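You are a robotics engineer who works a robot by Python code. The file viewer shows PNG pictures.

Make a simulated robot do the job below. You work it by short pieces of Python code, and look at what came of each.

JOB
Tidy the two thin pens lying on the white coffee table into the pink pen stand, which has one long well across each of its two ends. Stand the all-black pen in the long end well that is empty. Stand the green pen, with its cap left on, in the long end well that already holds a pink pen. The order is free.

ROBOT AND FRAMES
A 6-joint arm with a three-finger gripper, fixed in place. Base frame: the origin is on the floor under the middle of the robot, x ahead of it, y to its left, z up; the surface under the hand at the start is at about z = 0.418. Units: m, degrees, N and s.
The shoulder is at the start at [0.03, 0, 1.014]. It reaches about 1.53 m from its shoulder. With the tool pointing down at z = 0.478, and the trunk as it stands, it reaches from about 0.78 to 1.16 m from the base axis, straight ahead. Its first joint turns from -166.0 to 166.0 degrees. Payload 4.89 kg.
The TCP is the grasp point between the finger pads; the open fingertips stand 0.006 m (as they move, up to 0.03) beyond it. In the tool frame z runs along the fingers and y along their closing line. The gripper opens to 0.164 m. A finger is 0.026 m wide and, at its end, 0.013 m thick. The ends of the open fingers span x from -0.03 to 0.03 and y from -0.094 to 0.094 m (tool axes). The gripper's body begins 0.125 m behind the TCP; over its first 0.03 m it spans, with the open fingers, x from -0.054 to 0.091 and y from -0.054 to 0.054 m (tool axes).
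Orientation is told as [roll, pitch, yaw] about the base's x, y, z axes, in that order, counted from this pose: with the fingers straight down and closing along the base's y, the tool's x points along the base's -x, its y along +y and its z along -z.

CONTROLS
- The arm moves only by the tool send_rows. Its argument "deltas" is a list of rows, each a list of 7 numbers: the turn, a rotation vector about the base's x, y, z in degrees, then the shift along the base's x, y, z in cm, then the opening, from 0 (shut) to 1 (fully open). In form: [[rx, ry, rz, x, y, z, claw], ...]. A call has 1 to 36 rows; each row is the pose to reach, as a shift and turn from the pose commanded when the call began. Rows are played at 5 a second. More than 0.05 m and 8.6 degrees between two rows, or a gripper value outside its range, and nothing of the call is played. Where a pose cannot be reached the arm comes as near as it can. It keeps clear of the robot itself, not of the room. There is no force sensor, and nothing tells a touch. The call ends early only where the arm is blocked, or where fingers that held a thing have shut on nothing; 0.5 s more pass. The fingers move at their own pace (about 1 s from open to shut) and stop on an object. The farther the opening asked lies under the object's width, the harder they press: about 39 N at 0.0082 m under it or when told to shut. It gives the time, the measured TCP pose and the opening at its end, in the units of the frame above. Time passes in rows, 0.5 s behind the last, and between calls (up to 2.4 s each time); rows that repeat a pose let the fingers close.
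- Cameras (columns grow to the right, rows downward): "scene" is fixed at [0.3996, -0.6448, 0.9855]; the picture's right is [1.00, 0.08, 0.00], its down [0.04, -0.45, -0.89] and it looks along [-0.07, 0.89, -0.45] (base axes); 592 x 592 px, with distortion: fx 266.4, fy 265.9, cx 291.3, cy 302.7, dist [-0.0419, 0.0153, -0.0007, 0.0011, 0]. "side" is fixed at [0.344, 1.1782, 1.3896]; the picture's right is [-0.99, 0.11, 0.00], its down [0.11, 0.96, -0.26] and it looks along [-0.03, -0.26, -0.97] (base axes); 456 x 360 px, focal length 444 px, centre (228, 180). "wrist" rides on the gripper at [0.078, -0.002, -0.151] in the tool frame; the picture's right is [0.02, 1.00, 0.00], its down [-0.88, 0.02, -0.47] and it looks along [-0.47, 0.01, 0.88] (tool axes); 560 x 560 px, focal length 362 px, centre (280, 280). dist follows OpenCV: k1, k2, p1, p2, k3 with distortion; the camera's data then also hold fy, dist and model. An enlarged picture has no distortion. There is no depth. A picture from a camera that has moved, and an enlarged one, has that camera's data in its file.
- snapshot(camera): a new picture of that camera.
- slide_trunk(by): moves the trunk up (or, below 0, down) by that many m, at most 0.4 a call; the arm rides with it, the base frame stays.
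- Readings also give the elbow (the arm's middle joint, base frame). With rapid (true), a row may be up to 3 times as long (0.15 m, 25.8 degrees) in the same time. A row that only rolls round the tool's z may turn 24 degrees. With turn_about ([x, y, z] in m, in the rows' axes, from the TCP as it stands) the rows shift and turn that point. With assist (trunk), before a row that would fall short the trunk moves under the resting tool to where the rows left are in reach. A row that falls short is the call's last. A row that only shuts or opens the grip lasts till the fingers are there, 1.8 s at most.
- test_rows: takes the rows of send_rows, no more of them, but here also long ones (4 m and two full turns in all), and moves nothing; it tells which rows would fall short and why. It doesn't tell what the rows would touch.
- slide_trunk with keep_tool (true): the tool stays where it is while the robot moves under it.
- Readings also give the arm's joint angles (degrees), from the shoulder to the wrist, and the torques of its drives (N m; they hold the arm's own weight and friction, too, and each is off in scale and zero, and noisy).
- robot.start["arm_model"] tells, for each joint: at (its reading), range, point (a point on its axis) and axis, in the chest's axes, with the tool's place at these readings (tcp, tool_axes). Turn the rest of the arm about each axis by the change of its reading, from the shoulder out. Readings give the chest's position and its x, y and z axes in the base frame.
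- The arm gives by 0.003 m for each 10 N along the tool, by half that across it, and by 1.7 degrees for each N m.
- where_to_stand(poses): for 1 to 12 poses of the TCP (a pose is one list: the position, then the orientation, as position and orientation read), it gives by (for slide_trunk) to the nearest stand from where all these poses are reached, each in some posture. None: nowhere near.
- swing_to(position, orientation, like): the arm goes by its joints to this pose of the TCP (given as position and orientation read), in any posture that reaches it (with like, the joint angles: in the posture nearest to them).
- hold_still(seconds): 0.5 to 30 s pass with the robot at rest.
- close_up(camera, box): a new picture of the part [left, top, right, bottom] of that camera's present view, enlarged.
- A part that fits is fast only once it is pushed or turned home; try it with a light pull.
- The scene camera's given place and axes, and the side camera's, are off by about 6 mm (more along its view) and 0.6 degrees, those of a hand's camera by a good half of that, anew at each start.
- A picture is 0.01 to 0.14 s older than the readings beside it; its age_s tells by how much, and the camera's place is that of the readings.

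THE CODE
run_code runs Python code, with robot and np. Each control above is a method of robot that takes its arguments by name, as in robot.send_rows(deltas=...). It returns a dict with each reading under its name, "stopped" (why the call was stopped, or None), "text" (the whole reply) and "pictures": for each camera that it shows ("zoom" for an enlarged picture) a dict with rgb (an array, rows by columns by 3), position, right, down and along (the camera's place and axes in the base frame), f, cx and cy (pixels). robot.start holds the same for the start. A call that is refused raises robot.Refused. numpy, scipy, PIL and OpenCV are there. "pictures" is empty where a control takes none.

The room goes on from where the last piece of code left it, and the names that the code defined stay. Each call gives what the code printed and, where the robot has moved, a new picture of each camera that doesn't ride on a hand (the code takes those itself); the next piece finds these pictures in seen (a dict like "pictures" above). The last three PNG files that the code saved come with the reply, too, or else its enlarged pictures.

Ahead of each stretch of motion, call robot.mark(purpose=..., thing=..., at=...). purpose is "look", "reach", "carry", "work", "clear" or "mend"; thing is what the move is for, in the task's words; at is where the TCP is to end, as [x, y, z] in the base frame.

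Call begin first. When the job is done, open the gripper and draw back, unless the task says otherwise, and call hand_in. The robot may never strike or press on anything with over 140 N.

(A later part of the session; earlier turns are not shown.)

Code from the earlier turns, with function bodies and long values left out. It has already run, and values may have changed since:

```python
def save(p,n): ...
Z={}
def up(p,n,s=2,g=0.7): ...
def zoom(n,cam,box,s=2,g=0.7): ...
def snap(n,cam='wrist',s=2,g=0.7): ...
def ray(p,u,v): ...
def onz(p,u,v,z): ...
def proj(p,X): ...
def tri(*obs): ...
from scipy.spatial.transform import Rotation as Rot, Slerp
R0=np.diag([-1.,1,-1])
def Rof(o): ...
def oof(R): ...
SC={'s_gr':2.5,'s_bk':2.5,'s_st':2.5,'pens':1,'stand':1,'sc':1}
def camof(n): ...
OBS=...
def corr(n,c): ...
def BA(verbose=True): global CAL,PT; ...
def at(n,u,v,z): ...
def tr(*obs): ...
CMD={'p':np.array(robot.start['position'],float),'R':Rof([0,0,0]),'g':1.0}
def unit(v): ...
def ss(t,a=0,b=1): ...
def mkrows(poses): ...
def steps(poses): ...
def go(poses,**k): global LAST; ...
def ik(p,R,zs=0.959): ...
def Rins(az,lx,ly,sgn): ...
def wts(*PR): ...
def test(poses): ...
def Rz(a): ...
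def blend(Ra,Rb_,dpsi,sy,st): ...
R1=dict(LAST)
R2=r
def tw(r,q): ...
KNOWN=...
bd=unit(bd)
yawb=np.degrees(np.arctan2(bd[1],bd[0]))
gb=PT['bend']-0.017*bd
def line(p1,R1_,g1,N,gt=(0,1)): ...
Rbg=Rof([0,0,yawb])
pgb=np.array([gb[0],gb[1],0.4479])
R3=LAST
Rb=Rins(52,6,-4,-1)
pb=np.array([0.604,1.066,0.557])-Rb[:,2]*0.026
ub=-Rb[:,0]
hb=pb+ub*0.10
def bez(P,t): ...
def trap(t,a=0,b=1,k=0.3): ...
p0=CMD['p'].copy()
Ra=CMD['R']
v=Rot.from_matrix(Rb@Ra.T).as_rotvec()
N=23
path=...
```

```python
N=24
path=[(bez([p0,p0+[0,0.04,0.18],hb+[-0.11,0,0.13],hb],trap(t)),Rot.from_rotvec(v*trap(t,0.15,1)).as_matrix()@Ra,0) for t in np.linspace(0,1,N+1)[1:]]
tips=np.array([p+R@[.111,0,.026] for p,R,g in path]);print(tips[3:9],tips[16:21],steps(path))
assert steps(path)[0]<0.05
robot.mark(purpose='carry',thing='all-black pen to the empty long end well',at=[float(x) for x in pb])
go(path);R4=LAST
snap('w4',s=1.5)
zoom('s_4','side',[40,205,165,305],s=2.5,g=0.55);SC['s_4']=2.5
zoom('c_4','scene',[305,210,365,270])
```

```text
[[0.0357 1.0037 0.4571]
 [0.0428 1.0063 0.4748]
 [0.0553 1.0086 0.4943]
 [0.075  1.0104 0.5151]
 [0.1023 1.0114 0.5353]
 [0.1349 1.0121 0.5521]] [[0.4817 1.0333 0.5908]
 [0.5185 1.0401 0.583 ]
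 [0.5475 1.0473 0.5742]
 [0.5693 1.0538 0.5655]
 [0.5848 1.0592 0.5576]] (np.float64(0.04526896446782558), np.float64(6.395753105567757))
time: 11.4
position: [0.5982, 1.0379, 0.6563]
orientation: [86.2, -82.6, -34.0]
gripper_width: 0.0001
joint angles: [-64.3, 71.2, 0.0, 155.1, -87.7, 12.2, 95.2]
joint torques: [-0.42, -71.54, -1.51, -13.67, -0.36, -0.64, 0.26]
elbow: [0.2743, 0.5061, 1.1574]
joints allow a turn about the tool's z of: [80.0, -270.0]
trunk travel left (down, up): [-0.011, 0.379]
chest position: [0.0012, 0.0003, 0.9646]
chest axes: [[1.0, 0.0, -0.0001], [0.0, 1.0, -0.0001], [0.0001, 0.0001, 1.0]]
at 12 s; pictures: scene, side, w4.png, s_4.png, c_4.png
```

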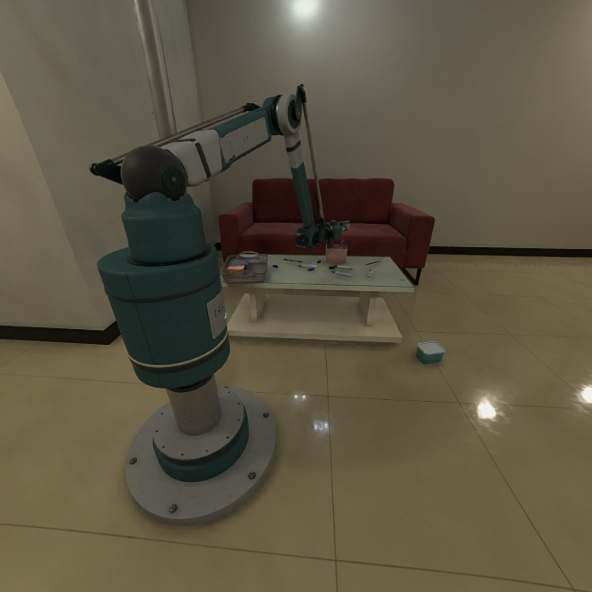

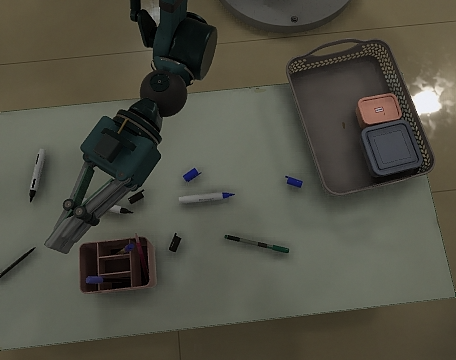

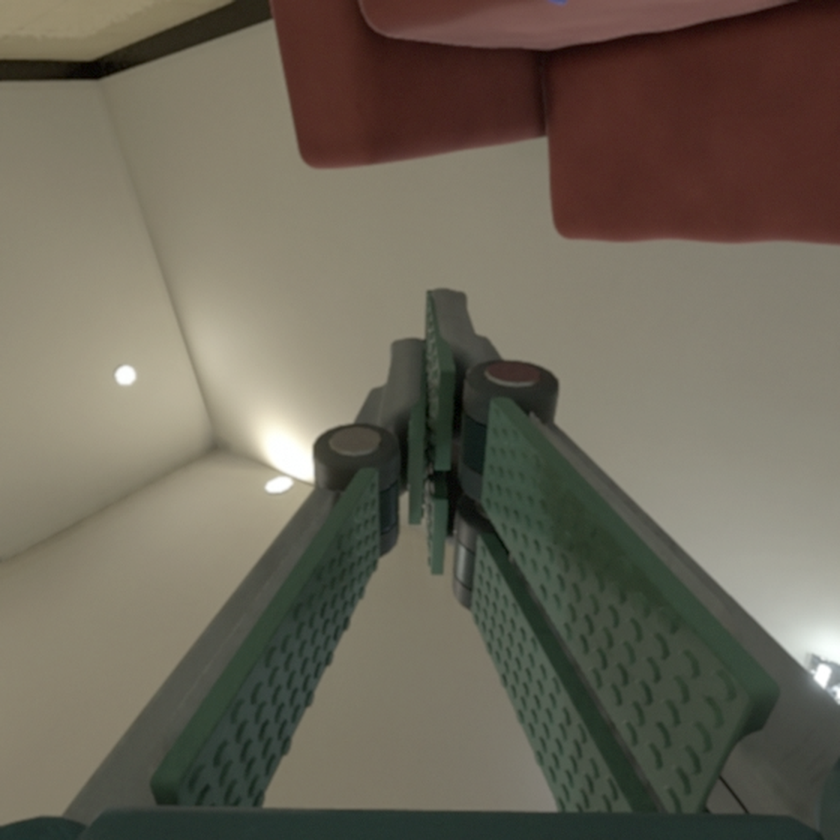

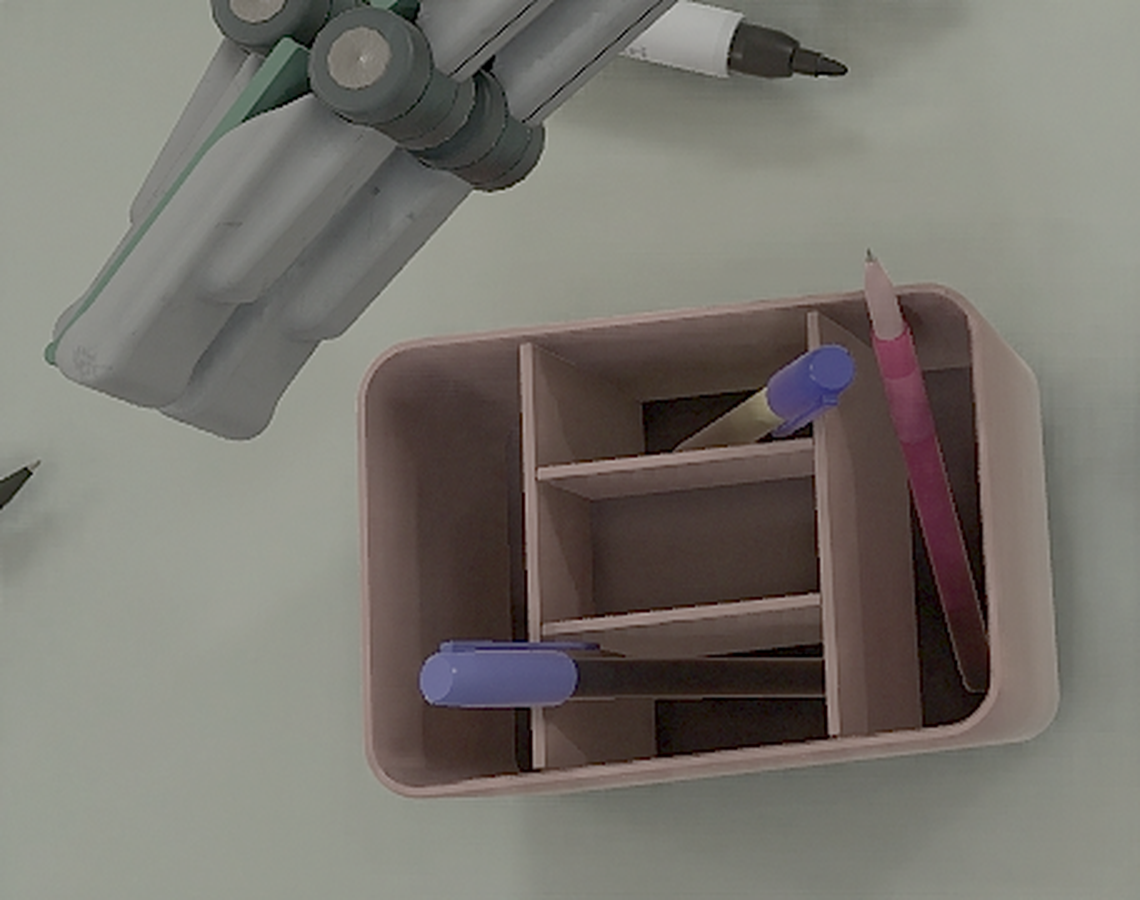

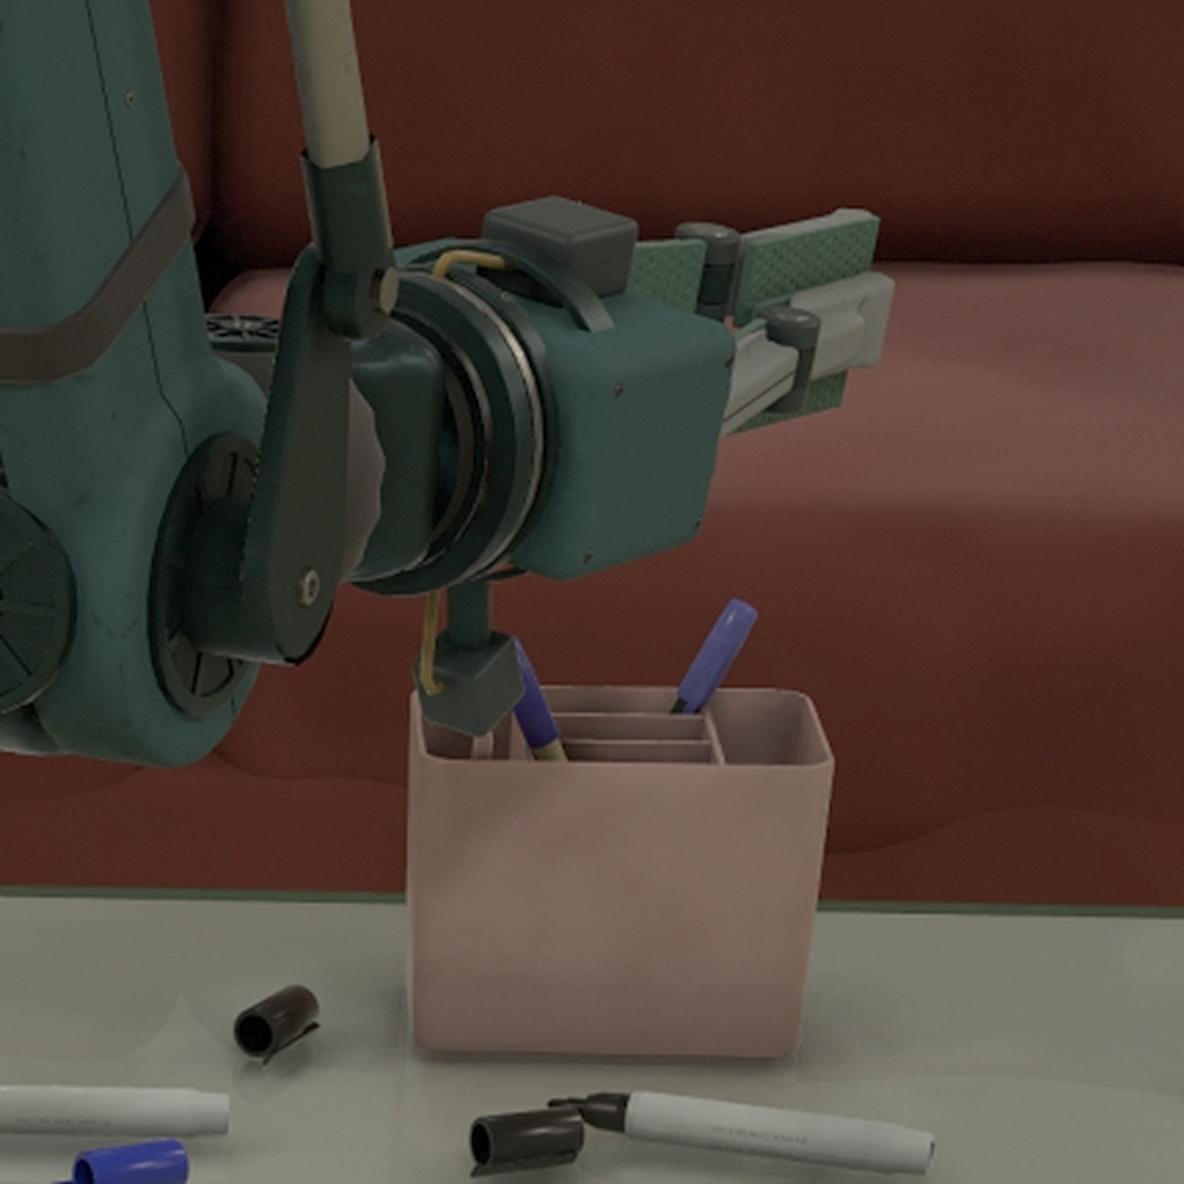

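```python
print(R4['stopped'])
zoom('s_b2','side',[0,235,76,295],s=2.5,g=0.55);SC['s_b2']=2.5
zoom('c_b2','scene',[340,235,400,295])
zoom('w4_c','wrist',[200,180,410,390])
```

```text
None
at 14 s; pictures: s_b2.png, c_b2.png, w4_c.png
```

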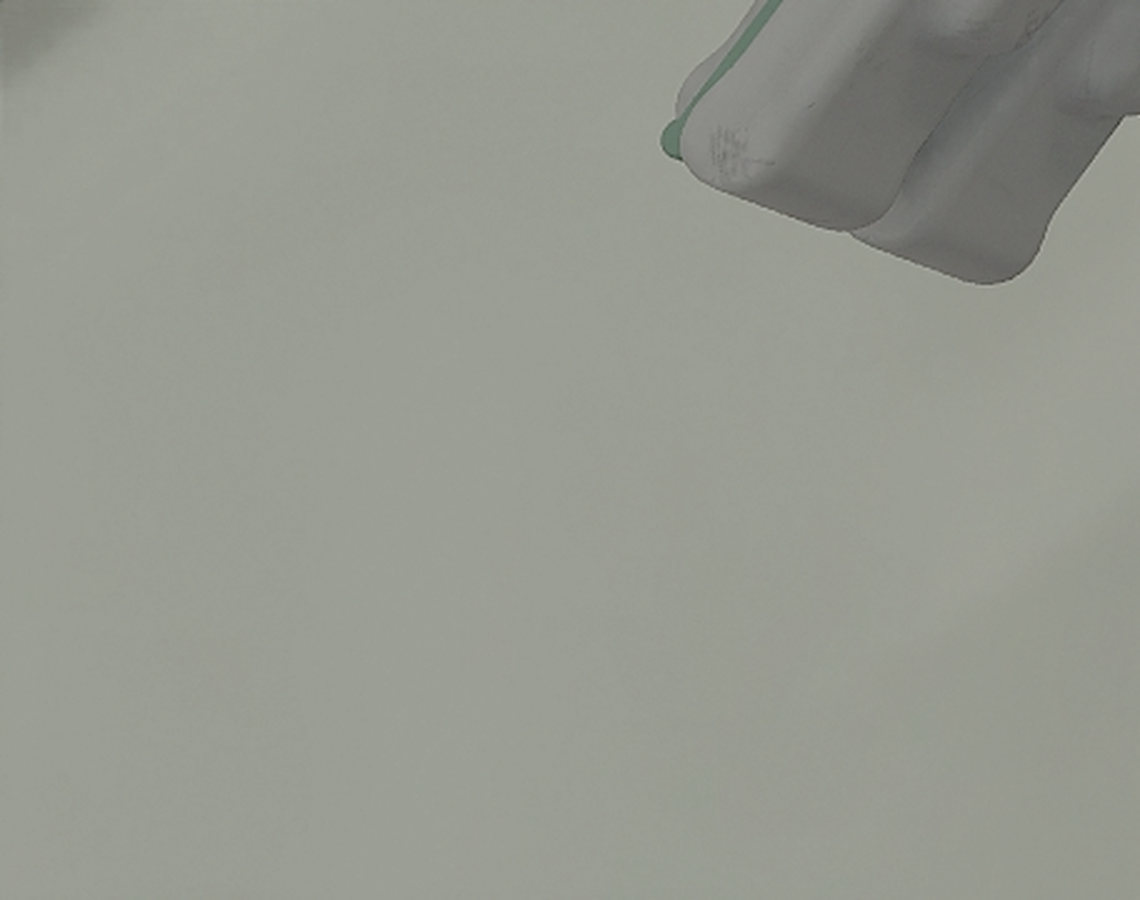

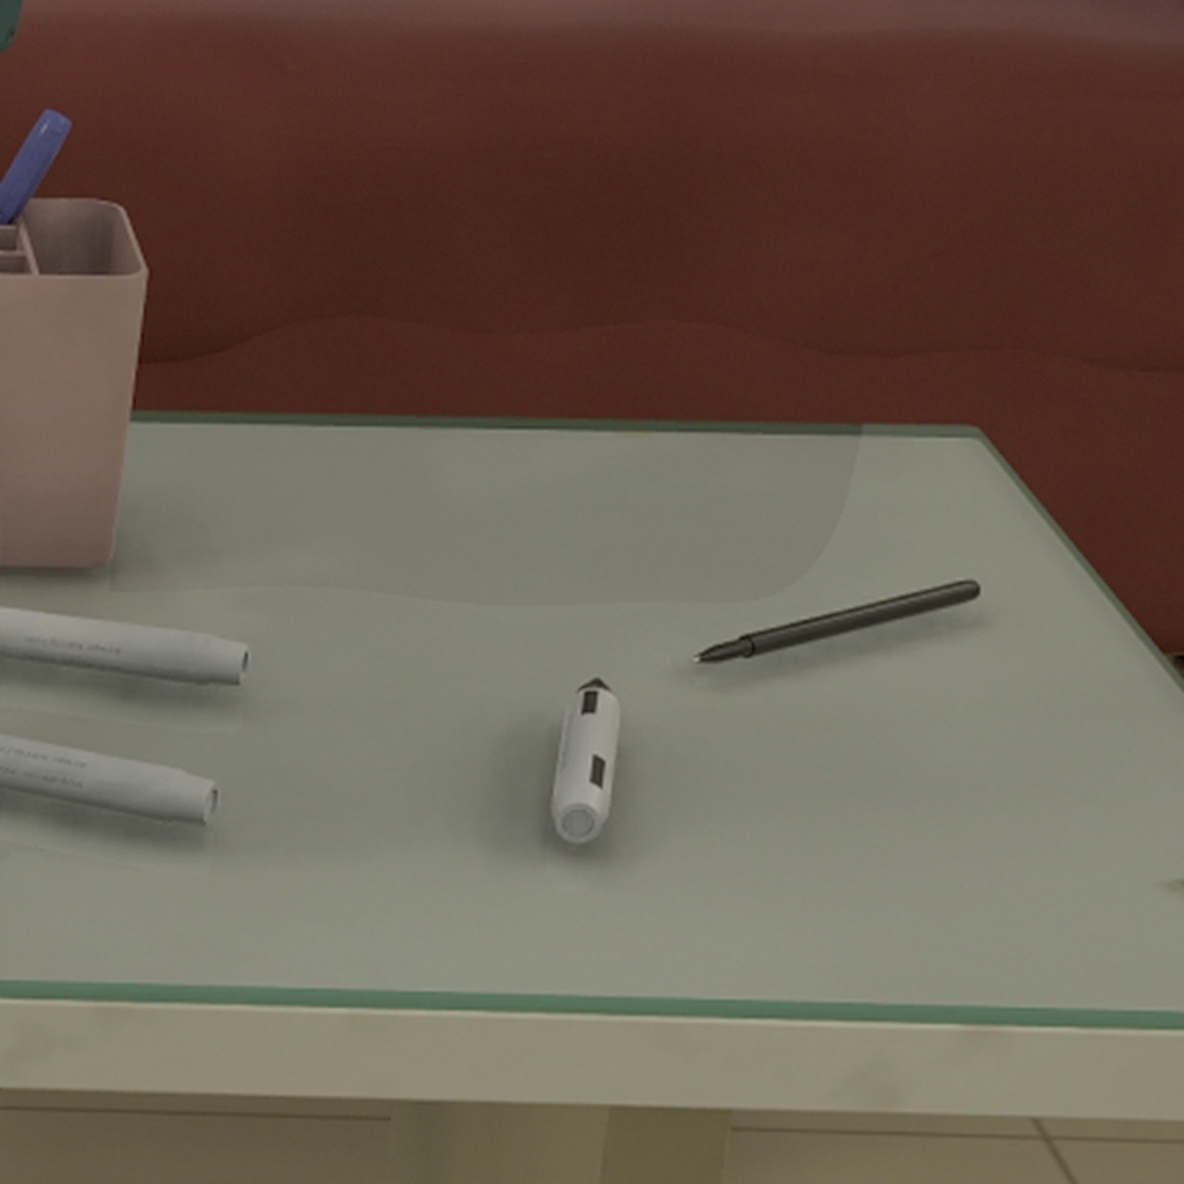

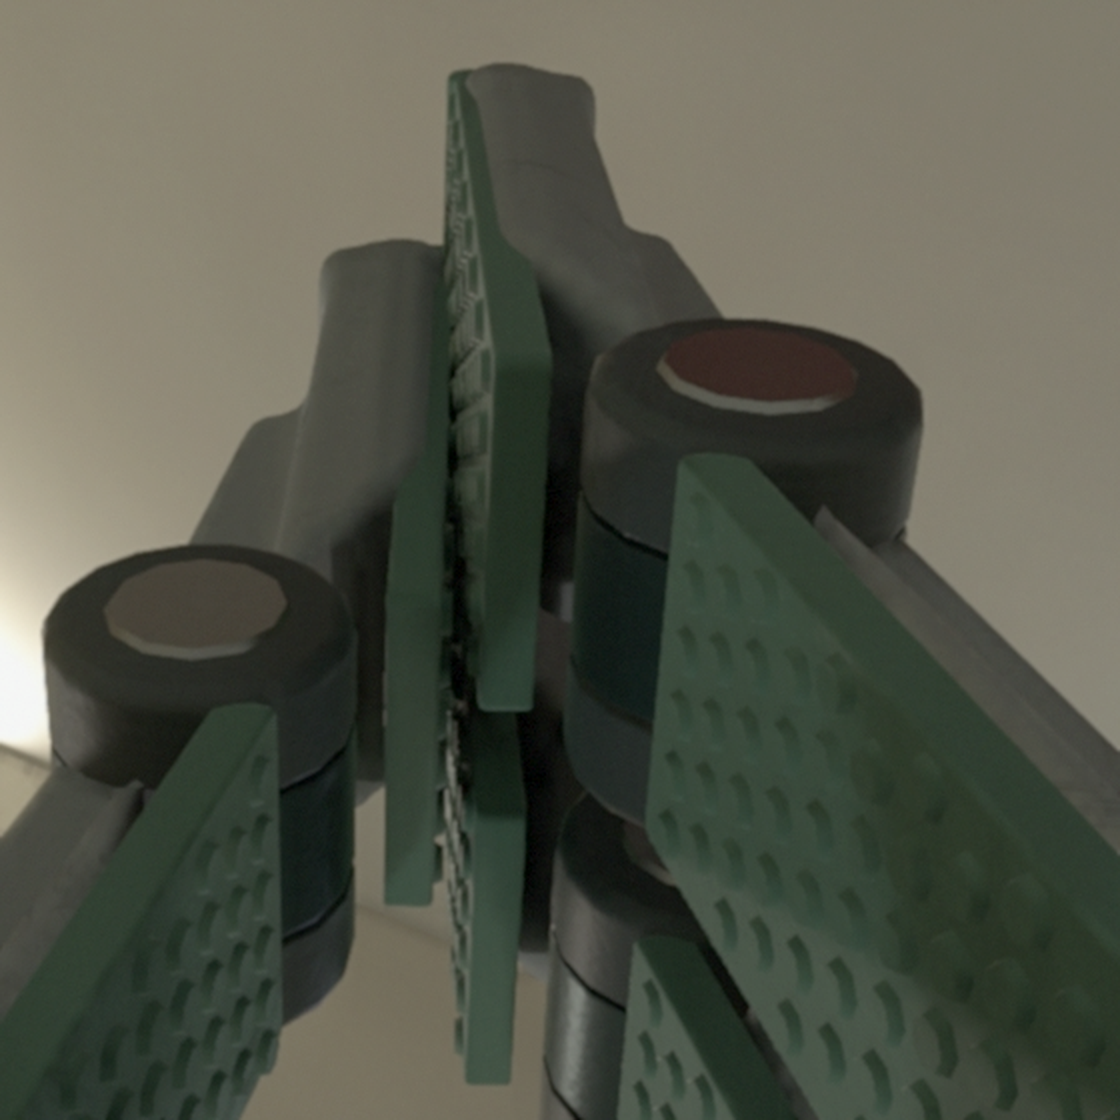

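```python
zoom('c_b3','scene',[340,235,400,295])
print(at('c_b2',693,661,.422),at('c_b2',978,588,.422),'marker tip',at('c_b2',597,679,.427),'marker end',at('c_b2',578,822,.427),'table corner',at('c_b2',980,428,.418))
print('earlier tip',at('s_4',40,461,.422))
```

```text
[0.7895 0.9567 0.422 ] [0.8969 1.0363 0.422 ] marker tip [0.753  0.9233 0.427 ] marker end [0.7256 0.8    0.427 ] table corner [0.9444 1.2281 0.418 ]
earlier tip [0.7247 1.0361 0.422 ]
at 14 s; pictures: c_b3.png
```

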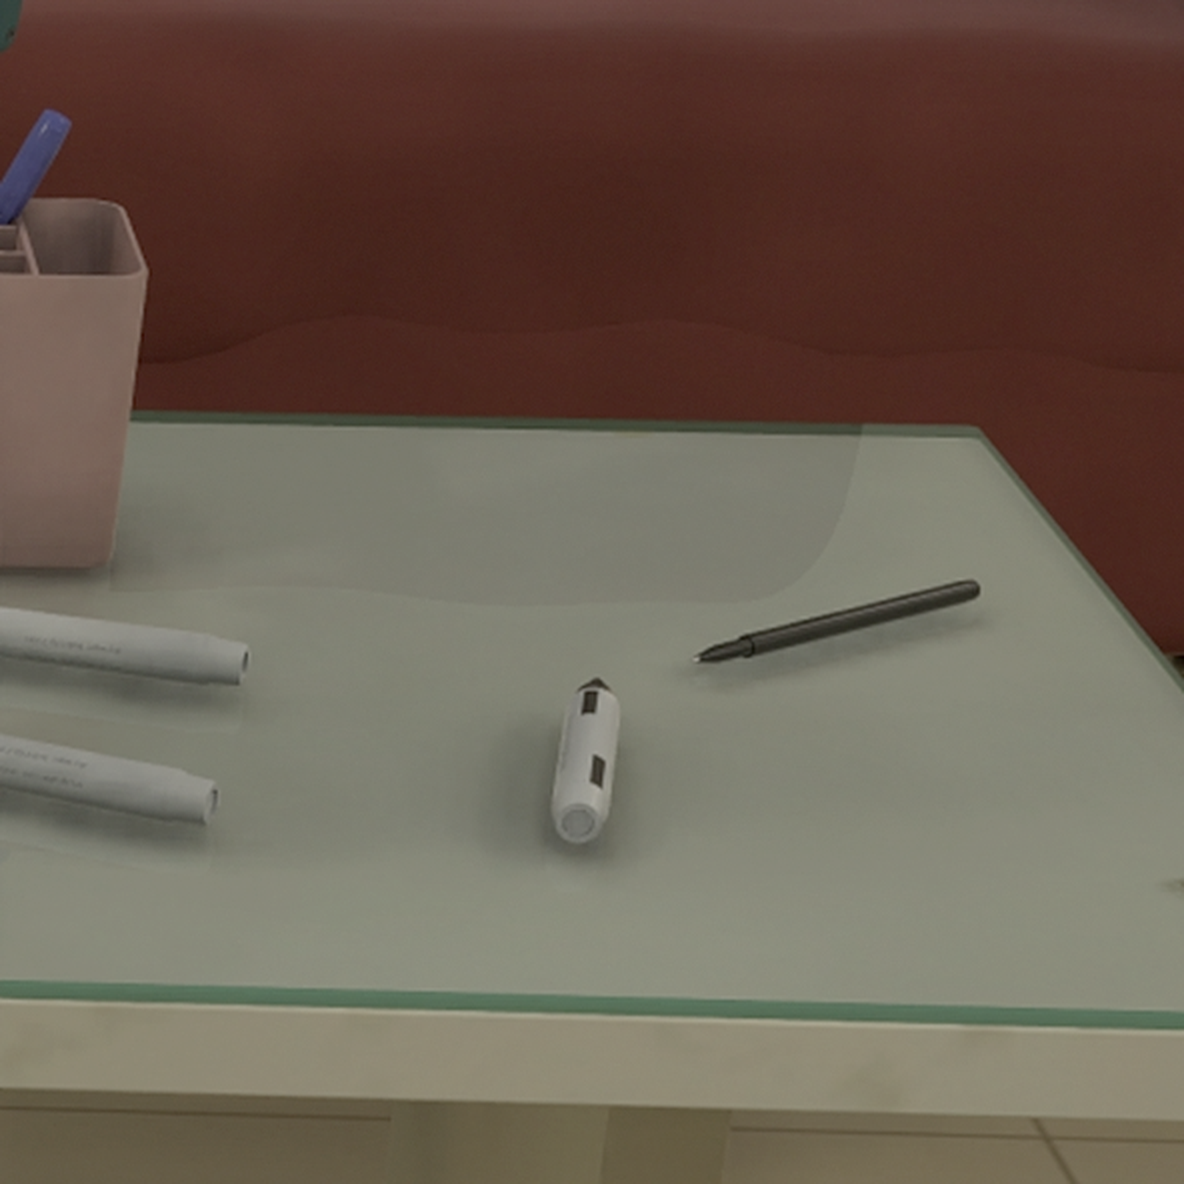

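```python
def tray(n,r,u,v,s=None):
    s=s or SC.get(n,2);o,d=ray(corr(n,CAL),u/s,v/s);R=Rof(r['orientation']);return R.T@(o-np.array(r['position'])),R.T@d
def tpl(n,r,u,v,ax,val,s=None):
    o,d=tray(n,r,u,v,s);return o+d*(val-o[ax])/d[ax]
print('len',np.linalg.norm(PT['bsh']-PT['bend']))
for z in (.024,.026,.028,.03):
    a,b=tpl('w3',R3,576,112,2,z),tpl('w3',R3,565,556,2,z);print(z,a,b,np.linalg.norm(a-b))
print('gcap from w3',[at('w3',147,609,z) for z in (.421,.424,.427)],PT['gcap'])
print('pad corner open',tpl('w1_c',R1,790,93,0,.03),tpl('w1_c',R1,268,325,0,.013),'held',tpl('w3_c',R3,650,305,0,.03),tpl('w3_c',R3,470,607,0,.013),'shut',tpl('w4_c',R4,458,72,0,.03))
tip=at('c_b2',693,661,.422);bk=at('c_b2',975,589,.422);bd=unit(bk-tip);yaw2=np.degrees(np.arctan2(bd[1],bd[0]));print(yaw2,np.linalg.norm(bk-tip))
def Rtilt(yaw,th,ph): return Rz(yaw)@Rot.from_euler('x',ph,degrees=True).as_matrix()@Rot.from_euler('y',-th,degrees=True).as_matrix()@R0
def pinchpose(q,yaw,th,ph,zt=.4183,w=0.0039):
    R=Rtilt(yaw,th,ph);p=np.array(q)-R@[.013,0,.0295]
    low=min((R@c)[2] for c in ([.03,w,.0297],[.013,-w-.011,.0297],[-.03,w,.0297],[.03,w+.011,.0297]))
    p[2]=zt-low;return p,R
for th,ph in ((16,8),(18,8),(20,8),(22,8)):
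    p,R=pinchpose(tip+bd*.033,yaw2,th,ph);print(th,ph,p,R[:,2],ik(p,R,.9535),ik(p,R,.9646)[0]);print(test([(p+[0,0,.1],R,.1),(p,R,.1)]))
```

```text
len 0.10563882745282613
0.024 [ 0.0876 -0.0015  0.024 ] [-0.0164 -0.0007  0.024 ] 0.10394962435580216
0.026 [ 0.0877 -0.0015  0.026 ] [-0.0175 -0.0007  0.026 ] 0.10513589010097932
0.028 [ 0.0878 -0.0015  0.028 ] [-0.0185 -0.0006  0.028 ] 0.10632215584615647
0.03 [ 0.0879 -0.0014  0.03  ] [-0.0196 -0.0006  0.03  ] 0.1075084215913336
gcap from w3 [array([0.204 , 1.0825, 0.421 ]), array([0.2014, 1.0816, 0.424 ]), array([0.1987, 1.0806, 0.427 ])] [0.2002 1.0812 0.4242]
pad corner open [0.03   0.0185 0.0374] [ 0.013  -0.0179  0.0351] held [0.03   0.004  0.0276] [ 0.013  -0.0053  0.0271] shut [0.03   0.0001 0.0266]
36.45814070330249 0.1320717508813069
16 8 [0.8222 0.9753 0.4542] [ 0.1422  0.2714 -0.9519] (array([-50. ,  85. , 119.4,   3.9,  72.6,  14.1]), array([0.78 , 0.895, 0.737])) [-50.   85.9 119.5   3.9  72.6  14.1]
would fall short: row 2 (row 2: joint 2 at its end (1 is at the shoulder); short by 0.021 m and 0.0 degrees; no clear posture reaches the last pose from here; it does with the tool turned by [15.0, -3.0, 1.0] degrees about the base axes; with assist the robot looks for a place from which the rows are in reach)
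18 8 [0.8213 0.9746 0.4549] [ 0.1699  0.2901 -0.9418] (array([-50.2,  83.7, 121.3,   3.4,  70.6,  14.4]), array([0.771, 0.888, 0.735])) [-50.2  84.6 121.5   3.4  70.6  14.4]
would fall short: row 2 (row 2: joint 2 at its end (1 is at the shoulder); short by 0.006 m and 0.0 degrees; no clear posture reaches the last pose from here; it does with the tool turned by [15.0, -3.0, 2.0] degrees about the base axes; with assist the robot looks for a place from which the rows are in reach)
20 8 [0.8204 0.974  0.4556] [ 0.1974  0.3084 -0.9305] (array([-50.3,  82.5, 123.1,   2.8,  68.7,  14.8]), array([0.762, 0.882, 0.732])) [-50.3  83.4 123.3   2.8  68.7  14.8]
every row is in reach
22 8 [0.8195 0.9733 0.4562] [ 0.2246  0.3264 -0.9182] (array([-50.5,  81.5, 124.7,   2.1,  66.8,  15.1]), array([0.753, 0.876, 0.729])) [-50.5  82.4 125.    2.1  66.8  15.1]
every row is in reach
at 14 s; pictures: scene, side
```

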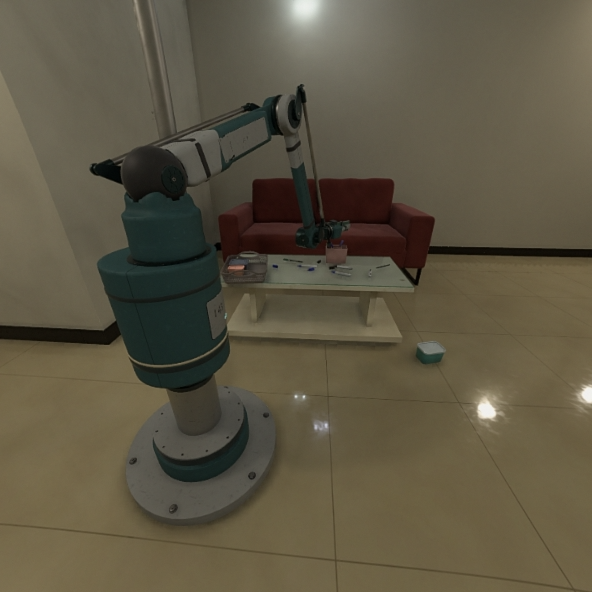

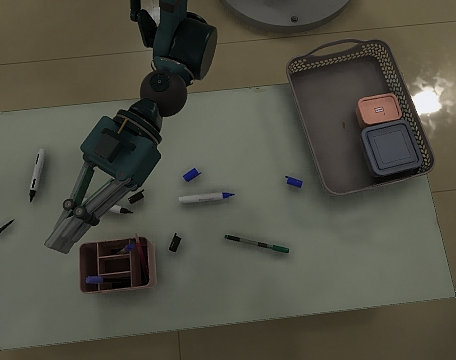

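```python
def Mof(p): return np.array([p['right'],p['down'],p['along']]).T
Mn=R0.T@Mof(Z['w0']);tn=R0.T@(Z['w0']['position']-np.array(robot.start['position']));print(tn)
for n,r in (('w1',R1),('w2_a',R2),('w3',R3),('w4',R4)):
    R=Rof(r['orientation']);print(n,R.T@(Z[n]['position']-r['position']),np.degrees(Rot.from_matrix(Mn.T@R.T@Mof(Z[n])).as_rotvec()))
def tpose(n):
    R=Rot.from_matrix(Mof(Z[n])@Mn.T).as_matrix();return Z[n]['position']-R@tn,R
for n in ('w1','w1_c','w2_a','w3','w3_c','w4','w4_c'): print(n,tpose(n)[0],oof(tpose(n)[1]))
def twn(n,q): p,R=tpose(n);return p+R@np.array(q)
KNOWN[6:]=[(twn('w1_c',[.0297,.0166,.0296]),('w1_c',780,95),.001),(twn('w1_c',[-.0297,.0166,.0296]),('w1_c',724,880),.001),(twn('w1_c',[.0127,-.0166,.0296]),('w1_c',279,328),.001)]
OBS['gcap']+=[('w3',147,609)]
BA()
def tpl(n,u,v,ax,val,s=None):
    s=s or SC.get(n,2);o,d=ray(corr(n,CAL),u/s,v/s);p,R=tpose(n);o=R.T@(o-p);d=R.T@d;return o+d*(val-o[ax])/d[ax]
print('pad w=.164',tpl('w0',950,421,0,.03),tpl('w0',212,478,0,.013))
print('pad w=.033',tpl('w1_c',790,93,0,.03),tpl('w1_c',268,325,0,.013))
print('pad w=.0078',tpl('w3_c',650,305,0,.03),tpl('w3_c',470,607,0,.013))
print('pad w=0',tpl('w4_c',458,72,0,.03))
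print('kn .033',tpl('w1',373,577,0,.014),tpl('w1',790,493,0,.031))
print('kn .0078',tpl('w3',450,582,0,.014),tpl('w3',709,497,0,.031))
print('kn 0',tpl('w4_c',195,604,0,.014),tpl('w4_c',758,366,0,.031))
def ext(n,u,v,wn,ax,val):
    s=SC.get(n,2);o,d=ray(corr(n,CAL),u/s,v/s);p,R=tpose(wn);o=R.T@(o-p);d=R.T@d;return o+d*(val-o[ax])/d[ax]
print('pivot',ext('c_h1',414,91,'w1',0,.031),'knuckle',ext('c_h1',446,359,'w1',0,.031),ext('c_h1',644,369,'w1',0,.014))
print('shut tip from side',ext('s_b2',672,158,'w4_c',0,-.03),ext('s_b2',662,140,'w4_c',0,-.03),'knuckle',ext('s_4',359,57,'w4_c',0,-.031))
print('shut tip from scene',ext('c_4',878,219,'w4_c',1,0))
zoom('s_b3','side',[0,180,76,240],s=2.5,g=0.55);SC['s_b3']=2.5
```

```text
[ 0.0779 -0.0019 -0.1501]
w1 [ 0.0794 -0.0004 -0.1488] [-0.0204 -0.0751  0.0498]
w2_a [ 0.0782 -0.003  -0.1501] [-0.0779  0.116  -0.2439]
w3 [ 0.0774 -0.0016 -0.1511] [ 0.0929  0.1456 -0.0866]
w4 [ 0.0779 -0.0008 -0.1506] [ 0.0532 -0.0367  0.0387]
w1 [0.0746 1.1025 0.5546] [-0.0421 -0.0214 65.7206]
w1_c [0.0746 1.1025 0.5546] [-0.0421 -0.0214 65.7206]
w2_a [0.0761 1.1034 0.5062] [-0.1125 -0.1775 65.77  ]
w3 [0.0752 1.0978 0.4494] [-0.0152 -0.105  65.6451]
w3_c [0.0752 1.0978 0.4494] [-0.0152 -0.105  65.6451]
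w4 [0.5972 1.0382 0.6563] [ 85.808  -82.5449 -33.6198]
w4_c [0.597  1.0382 0.6565] [ 85.8179 -82.5546 -33.6514]
  big gcap ('w2_b', 826, 561) [ 0.0002 -0.0011]
  big btip ('w2_a', 526, 25) [ 0.0006 -0.0009]
  big bsh ('w2_a', 521, 238) [ 0.0005 -0.0009]
  big bend ('w1_a', 515, 1027) [-0.0004  0.0009]
  big gb1 ('w1_b', 412, 560) [-0.0003  0.001 ]
  big gb1 ('w2_b', 126, 599) [ 0.0009 -0.0009]
  big gb0 ('w0_gr', 695, 712) [ 0.0001 -0.0008]
cost 45.65343411298032
[0.0023 0.0017 0.0059] [ 0.5934 -0.045  -0.3417]
[-0.0009 -0.001   0.0019] [-0.1821 -0.2518 -0.0632]
[-0.0009 -0.0012  0.0006] [-0.3339 -0.291  -0.3033]
gcap [0.1993 1.0811 0.4239] [0.0007 0.0009 0.0009]
gend [0.3333 1.0353 0.4228] [0.001  0.0012 0.0012]
mtip [0.3006 0.9452 0.4268] [0.001  0.0011 0.0012]
b2 [0.5083 1.0539 0.5526] [0.0013 0.0017 0.0015]
b1 [0.5912 1.1082 0.5525] [0.0015 0.0019 0.0019]
ptip [0.5027 1.027  0.5354] [0.0013 0.0016 0.0015]
Af [0.5188 1.1255 0.5173] [0.0014 0.0017 0.0015]
Bf [0.5809 1.1259 0.5178] [0.0015 0.0019 0.0017]
Bn [0.5809 1.0364 0.5184] [0.0016 0.0019 0.0017]
c1 [0.5792 1.0646 0.5179] [0.0015 0.0019 0.0017]
c2 [0.5789 1.0977 0.5179] [0.0015 0.0019 0.0017]
btip [0.0303 0.9989 0.4225] [0.0008 0.0007 0.0029]
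bsh [0.0389 1.0178 0.4223] [0.0006 0.0006 0.0017]
bend [0.0824 1.1139 0.4219] [0.0005 0.0007 0.0015]
gb1 [0.2632 1.0591 0.4237] [0.0008 0.001  0.0012]
gb0 [0.3014 1.0456 0.4232] [0.0009 0.0011 0.0012]
pad w=.164 [0.03   0.0851 0.0098] [ 0.013  -0.0833  0.0068]
pad w=.033 [0.03   0.0177 0.0339] [ 0.013  -0.018   0.0325]
pad w=.0078 [0.03   0.0043 0.0323] [ 0.013  -0.0051  0.0311]
pad w=0 [ 0.03   -0.0001  0.0303]
kn .033 [ 0.014  -0.0352 -0.0386] [ 0.031   0.0362 -0.0363]
kn .0078 [ 0.014  -0.0214 -0.0397] [ 0.031   0.0221 -0.0389]
kn 0 [ 0.014  -0.0172 -0.0411] [ 0.031   0.018  -0.0392]
pivot [ 0.031   0.0395 -0.1282] knuckle [ 0.031   0.0331 -0.0421] [ 0.014  -0.0349 -0.0427]
shut tip from side [-0.03    0.0011  0.0282] [-0.03   -0.0011  0.0273] knuckle [-0.031   0.0155 -0.0438]
shut tip from scene [-0.0319  0.      0.0252]
at 14 s; pictures: s_b3.png
```

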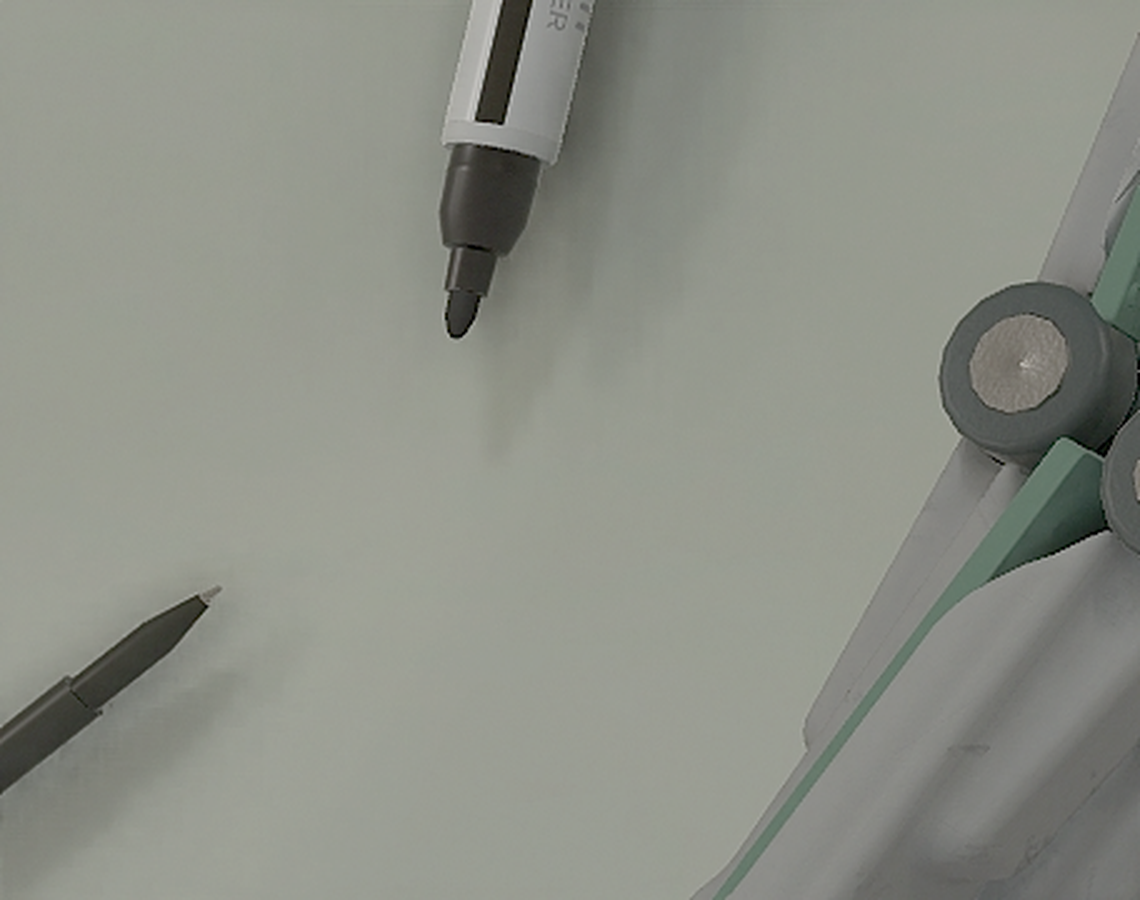

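```python
print(tr(('s_b3',221,588),('c_b2',693,661)),tr(('s_b3',84,695),('c_b2',750,646)),at('s_b3',221,588,.422),at('s_b3',84,695,.422))
tip=at('s_b3',221,588,.422)
def ztip(w): return 0.030-(0.086-np.sqrt(0.086**2-(w/2+0.018-0.041)**2))
def lowest(R,w):
    z=ztip(w)-.002
    return min((R@c)[2] for c in ([.028,w/2+.002,z],[.028,w/2+.011,z],[-.028,w/2+.002,z],[.011,-w/2-.011,z],[.011,-w/2-.002,z]))-.002
def pinchpose(q,yaw,th,ph,w,zt=.418):
    # q: point of the pen's axis that lies at the thumb's near edge
    R=Rtilt(yaw,th,ph);pz=zt-lowest(R,w)
    k=(.4219-pz-R[2,0]*.013)/R[2,2]
    p=np.array(q)-R@[.013,0,k];p[2]=pz;return p,R
pp,Rp=pinchpose(tip+bd*.033,yaw2,18.5,10,.0078);print(pp,ik(pp,Rp,.9546))
tgt=pp-Rp[:,2]*0.03+[0,0,0.01]
p0=CMD['p'].copy();Ra=CMD['R'];v=Rot.from_matrix(Rp@Ra.T).as_rotvec();N=16
path=[(bez([p0,p0+[.12,-.06,0.0],tgt-Rp[:,2]*0.08,tgt],trap(t)),Rot.from_rotvec(v*trap(t,0,.92,.35)).as_matrix()@Ra,0.14*ss(t,0.1,.4)) for t in np.linspace(0,1,N+1)[1:]]
for p,R,g in path[::2]: print(p.round(3),'cam',(p+R@[.1,0,-.16]).round(3),ik(p,R,.9646)[0])
T=test(path);print(steps(path),T);assert T.startswith('every')
robot.mark(purpose='mend',thing='all-black pen that slipped onto the table',at=[float(x) for x in pp])
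go(path);R5=LAST
snap('w5')
zoom('c_5','scene',[350,235,400,285])
```

```text
(array([0.7859, 0.9491, 0.4237]), [0.0002, 0.0002]) (array([0.8058, 0.9628, 0.4241]), [0.0007, 0.0007]) [0.7865 0.9487 0.422 ] [0.806  0.9625 0.422 ]
[0.819  0.9661 0.4519] (array([-49.6,  82.6, 123.5,   5.4,  69.7,  13.8]), array([0.772, 0.871, 0.729]))
[0.602 1.037 0.656] cam [0.492 0.917 0.561] [-64.1  70.9 154.9 -84.1  12.2  91.5]
[0.628 1.024 0.655] cam [0.511 0.898 0.575] [-62.3  68.6 153.7 -56.4  12.5  65.3]
[0.676 1.    0.643] cam [0.549 0.867 0.599] [-58.8  65.4 150.4 -20.4  19.3  31.8]
[0.725 0.975 0.618] cam [0.593 0.84  0.621] [-55.1  64.  144.9  -4.2  32.6  18. ]
[0.765 0.958 0.583] cam [0.637 0.829 0.634] [-52.2  65.7 138.3   1.8  46.9  13.9]
[0.795 0.95  0.543] cam [0.677 0.834 0.635] [-50.2  70.7 131.3   4.4  60.   13.1]
[0.81  0.952 0.509] cam [0.702 0.845 0.622] [-49.5  76.2 126.2   5.3  67.7  13.4]
[0.814 0.956 0.492] cam [0.709 0.853 0.61 ] [-49.4  78.9 124.4   5.5  69.7  13.6]
(np.float64(0.031202510638333913), np.float64(7.332945867609685)) every row is in reach
time: 17.6
position: [0.8135, 0.9559, 0.4902]
orientation: [10.5, -18.0, 32.9]
gripper_width: 0.0229
joint angles: [-49.4, 79.1, 0.0, 124.4, 5.5, 69.9, 13.8]
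joint torques: [-1.19, -84.79, 1.17, -18.88, -0.12, -1.64, 0.28]
elbow: [0.4081, 0.4411, 1.0759]
joints allow a turn about the tool's z of: [150.0, -180.0]
trunk travel left (down, up): [-0.011, 0.379]
chest position: [0.0011, 0.0002, 0.9646]
chest axes: [[1.0, 0.0, 0.0], [0.0, 1.0, 0.0], [0.0, 0.0, 1.0]]
at 18 s; pictures: scene, side, w5.png, c_5.png
```

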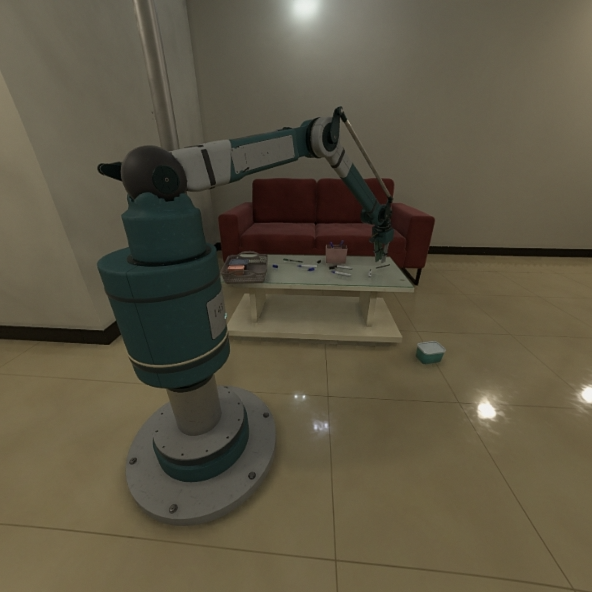

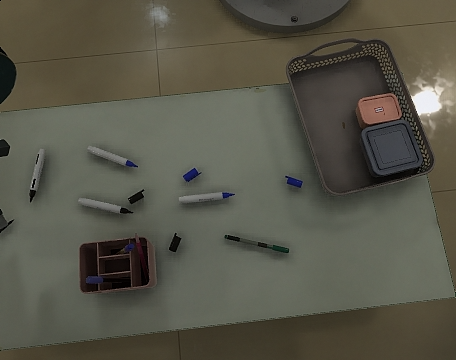

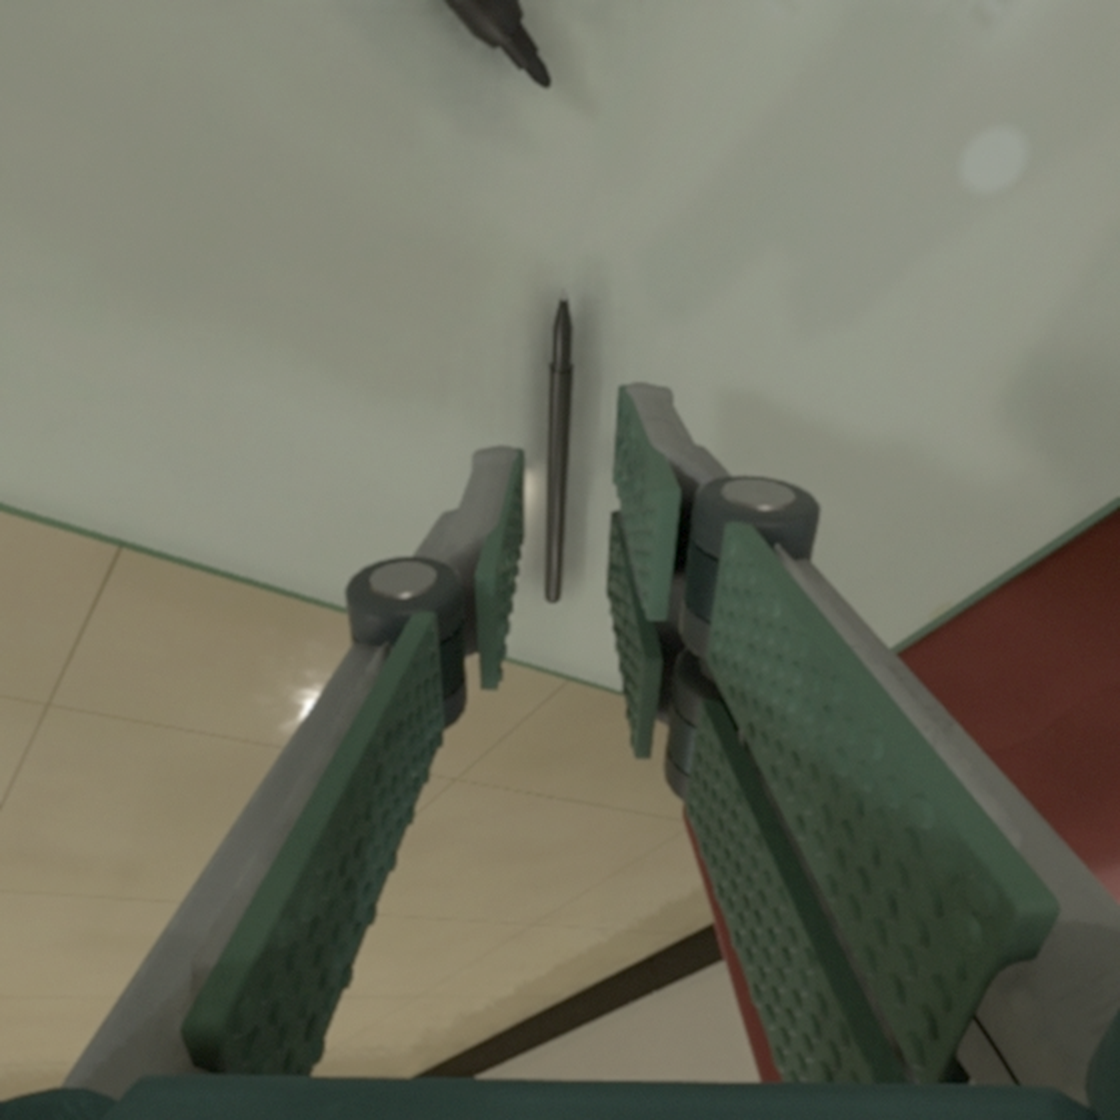

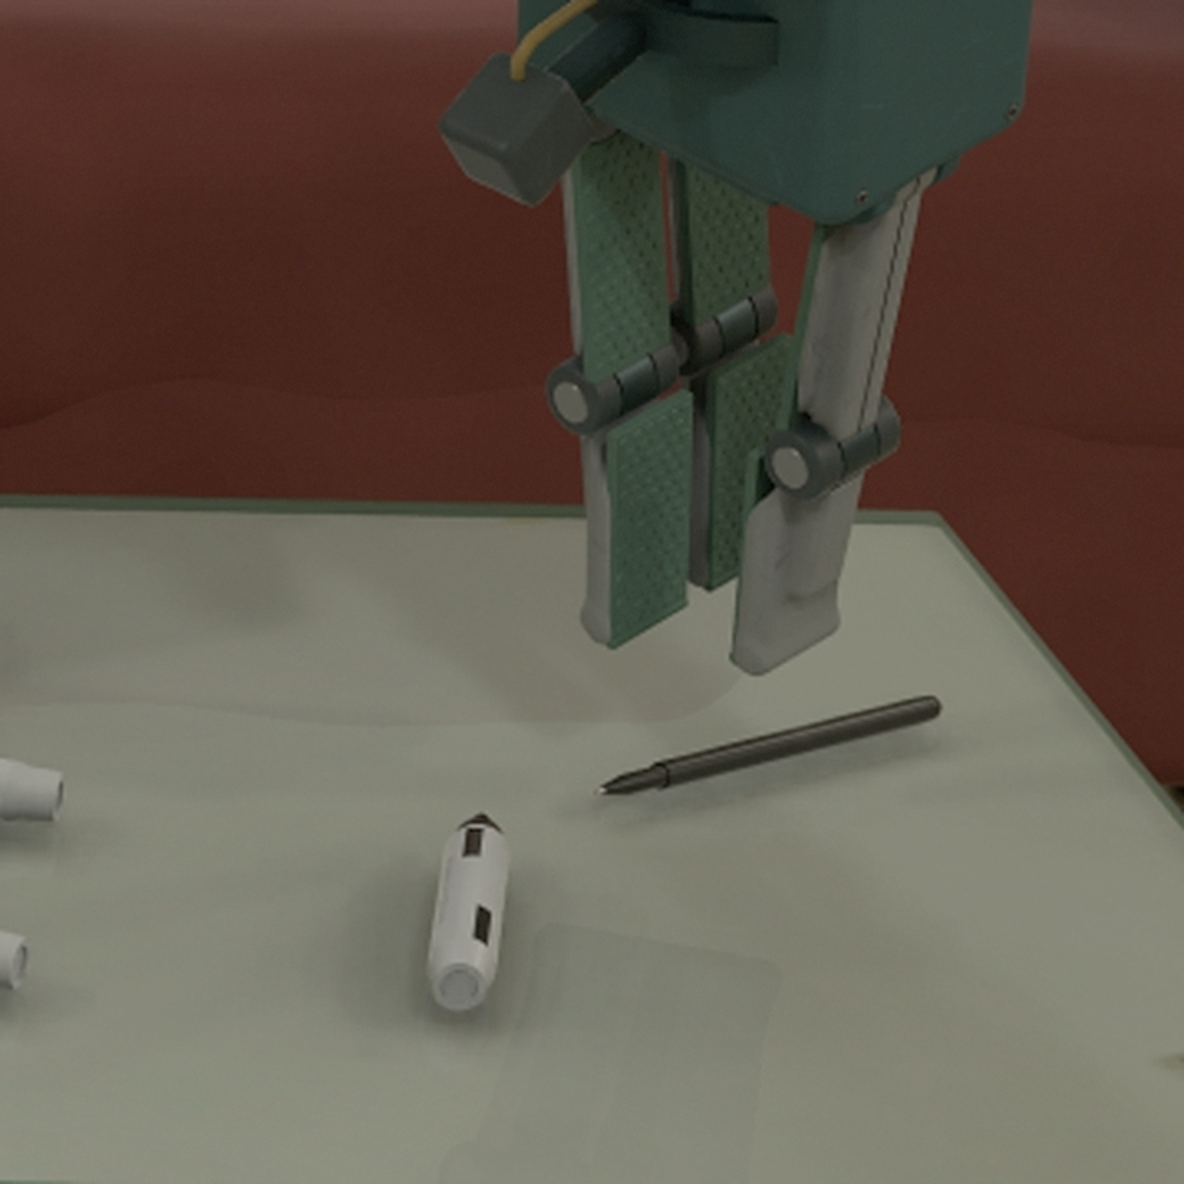

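```python
zoom('w5_a','wrist',[195,135,375,315])
print(CMD['p'],oof(CMD['R']),tpose('w5_a')[0],oof(tpose('w5_a')[1]))
for z in (.420,.422,.424):
    a,b,c=at('w5',564,300,z),at('w5',561,368,z),at('w5',553,599,z);print(a,b,c,np.linalg.norm(a-c),np.linalg.norm(PT['btip']-PT['bend']),np.degrees(np.arctan2(*(c-a)[1::-1])))
print(at('s_b3',205,600,.422),at('s_b3',84,695,.422),tr(('w5',547,84),('s_b3',457,336)))
```

```text
[0.8143 0.9565 0.4899] [ 10.533  -18.209   33.1329] [0.8141 0.9544 0.4894] [ 10.4712 -18.0506  33.1036]
[0.7879 0.947  0.42  ] [0.8052 0.9592 0.42  ] [0.8909 1.0211 0.42  ] 0.12690037960943457 0.12628785040187093 35.741849804231265
[0.7873 0.9461 0.422 ] [0.8044 0.9582 0.422 ] [0.8891 1.0194 0.422 ] 0.12552046678579074 0.12628785040187093 35.74184980423128
[0.7866 0.9452 0.424 ] [0.8035 0.9572 0.424 ] [0.8874 1.0177 0.424 ] 0.12414055396214682 0.12628785040187093 35.74184980423125
[0.7888 0.9502 0.422 ] [0.806  0.9625 0.422 ] (array([0.7513, 0.9134, 0.4214]), [0.0018, 0.0018])
at 18 s; pictures: w5_a.png
```

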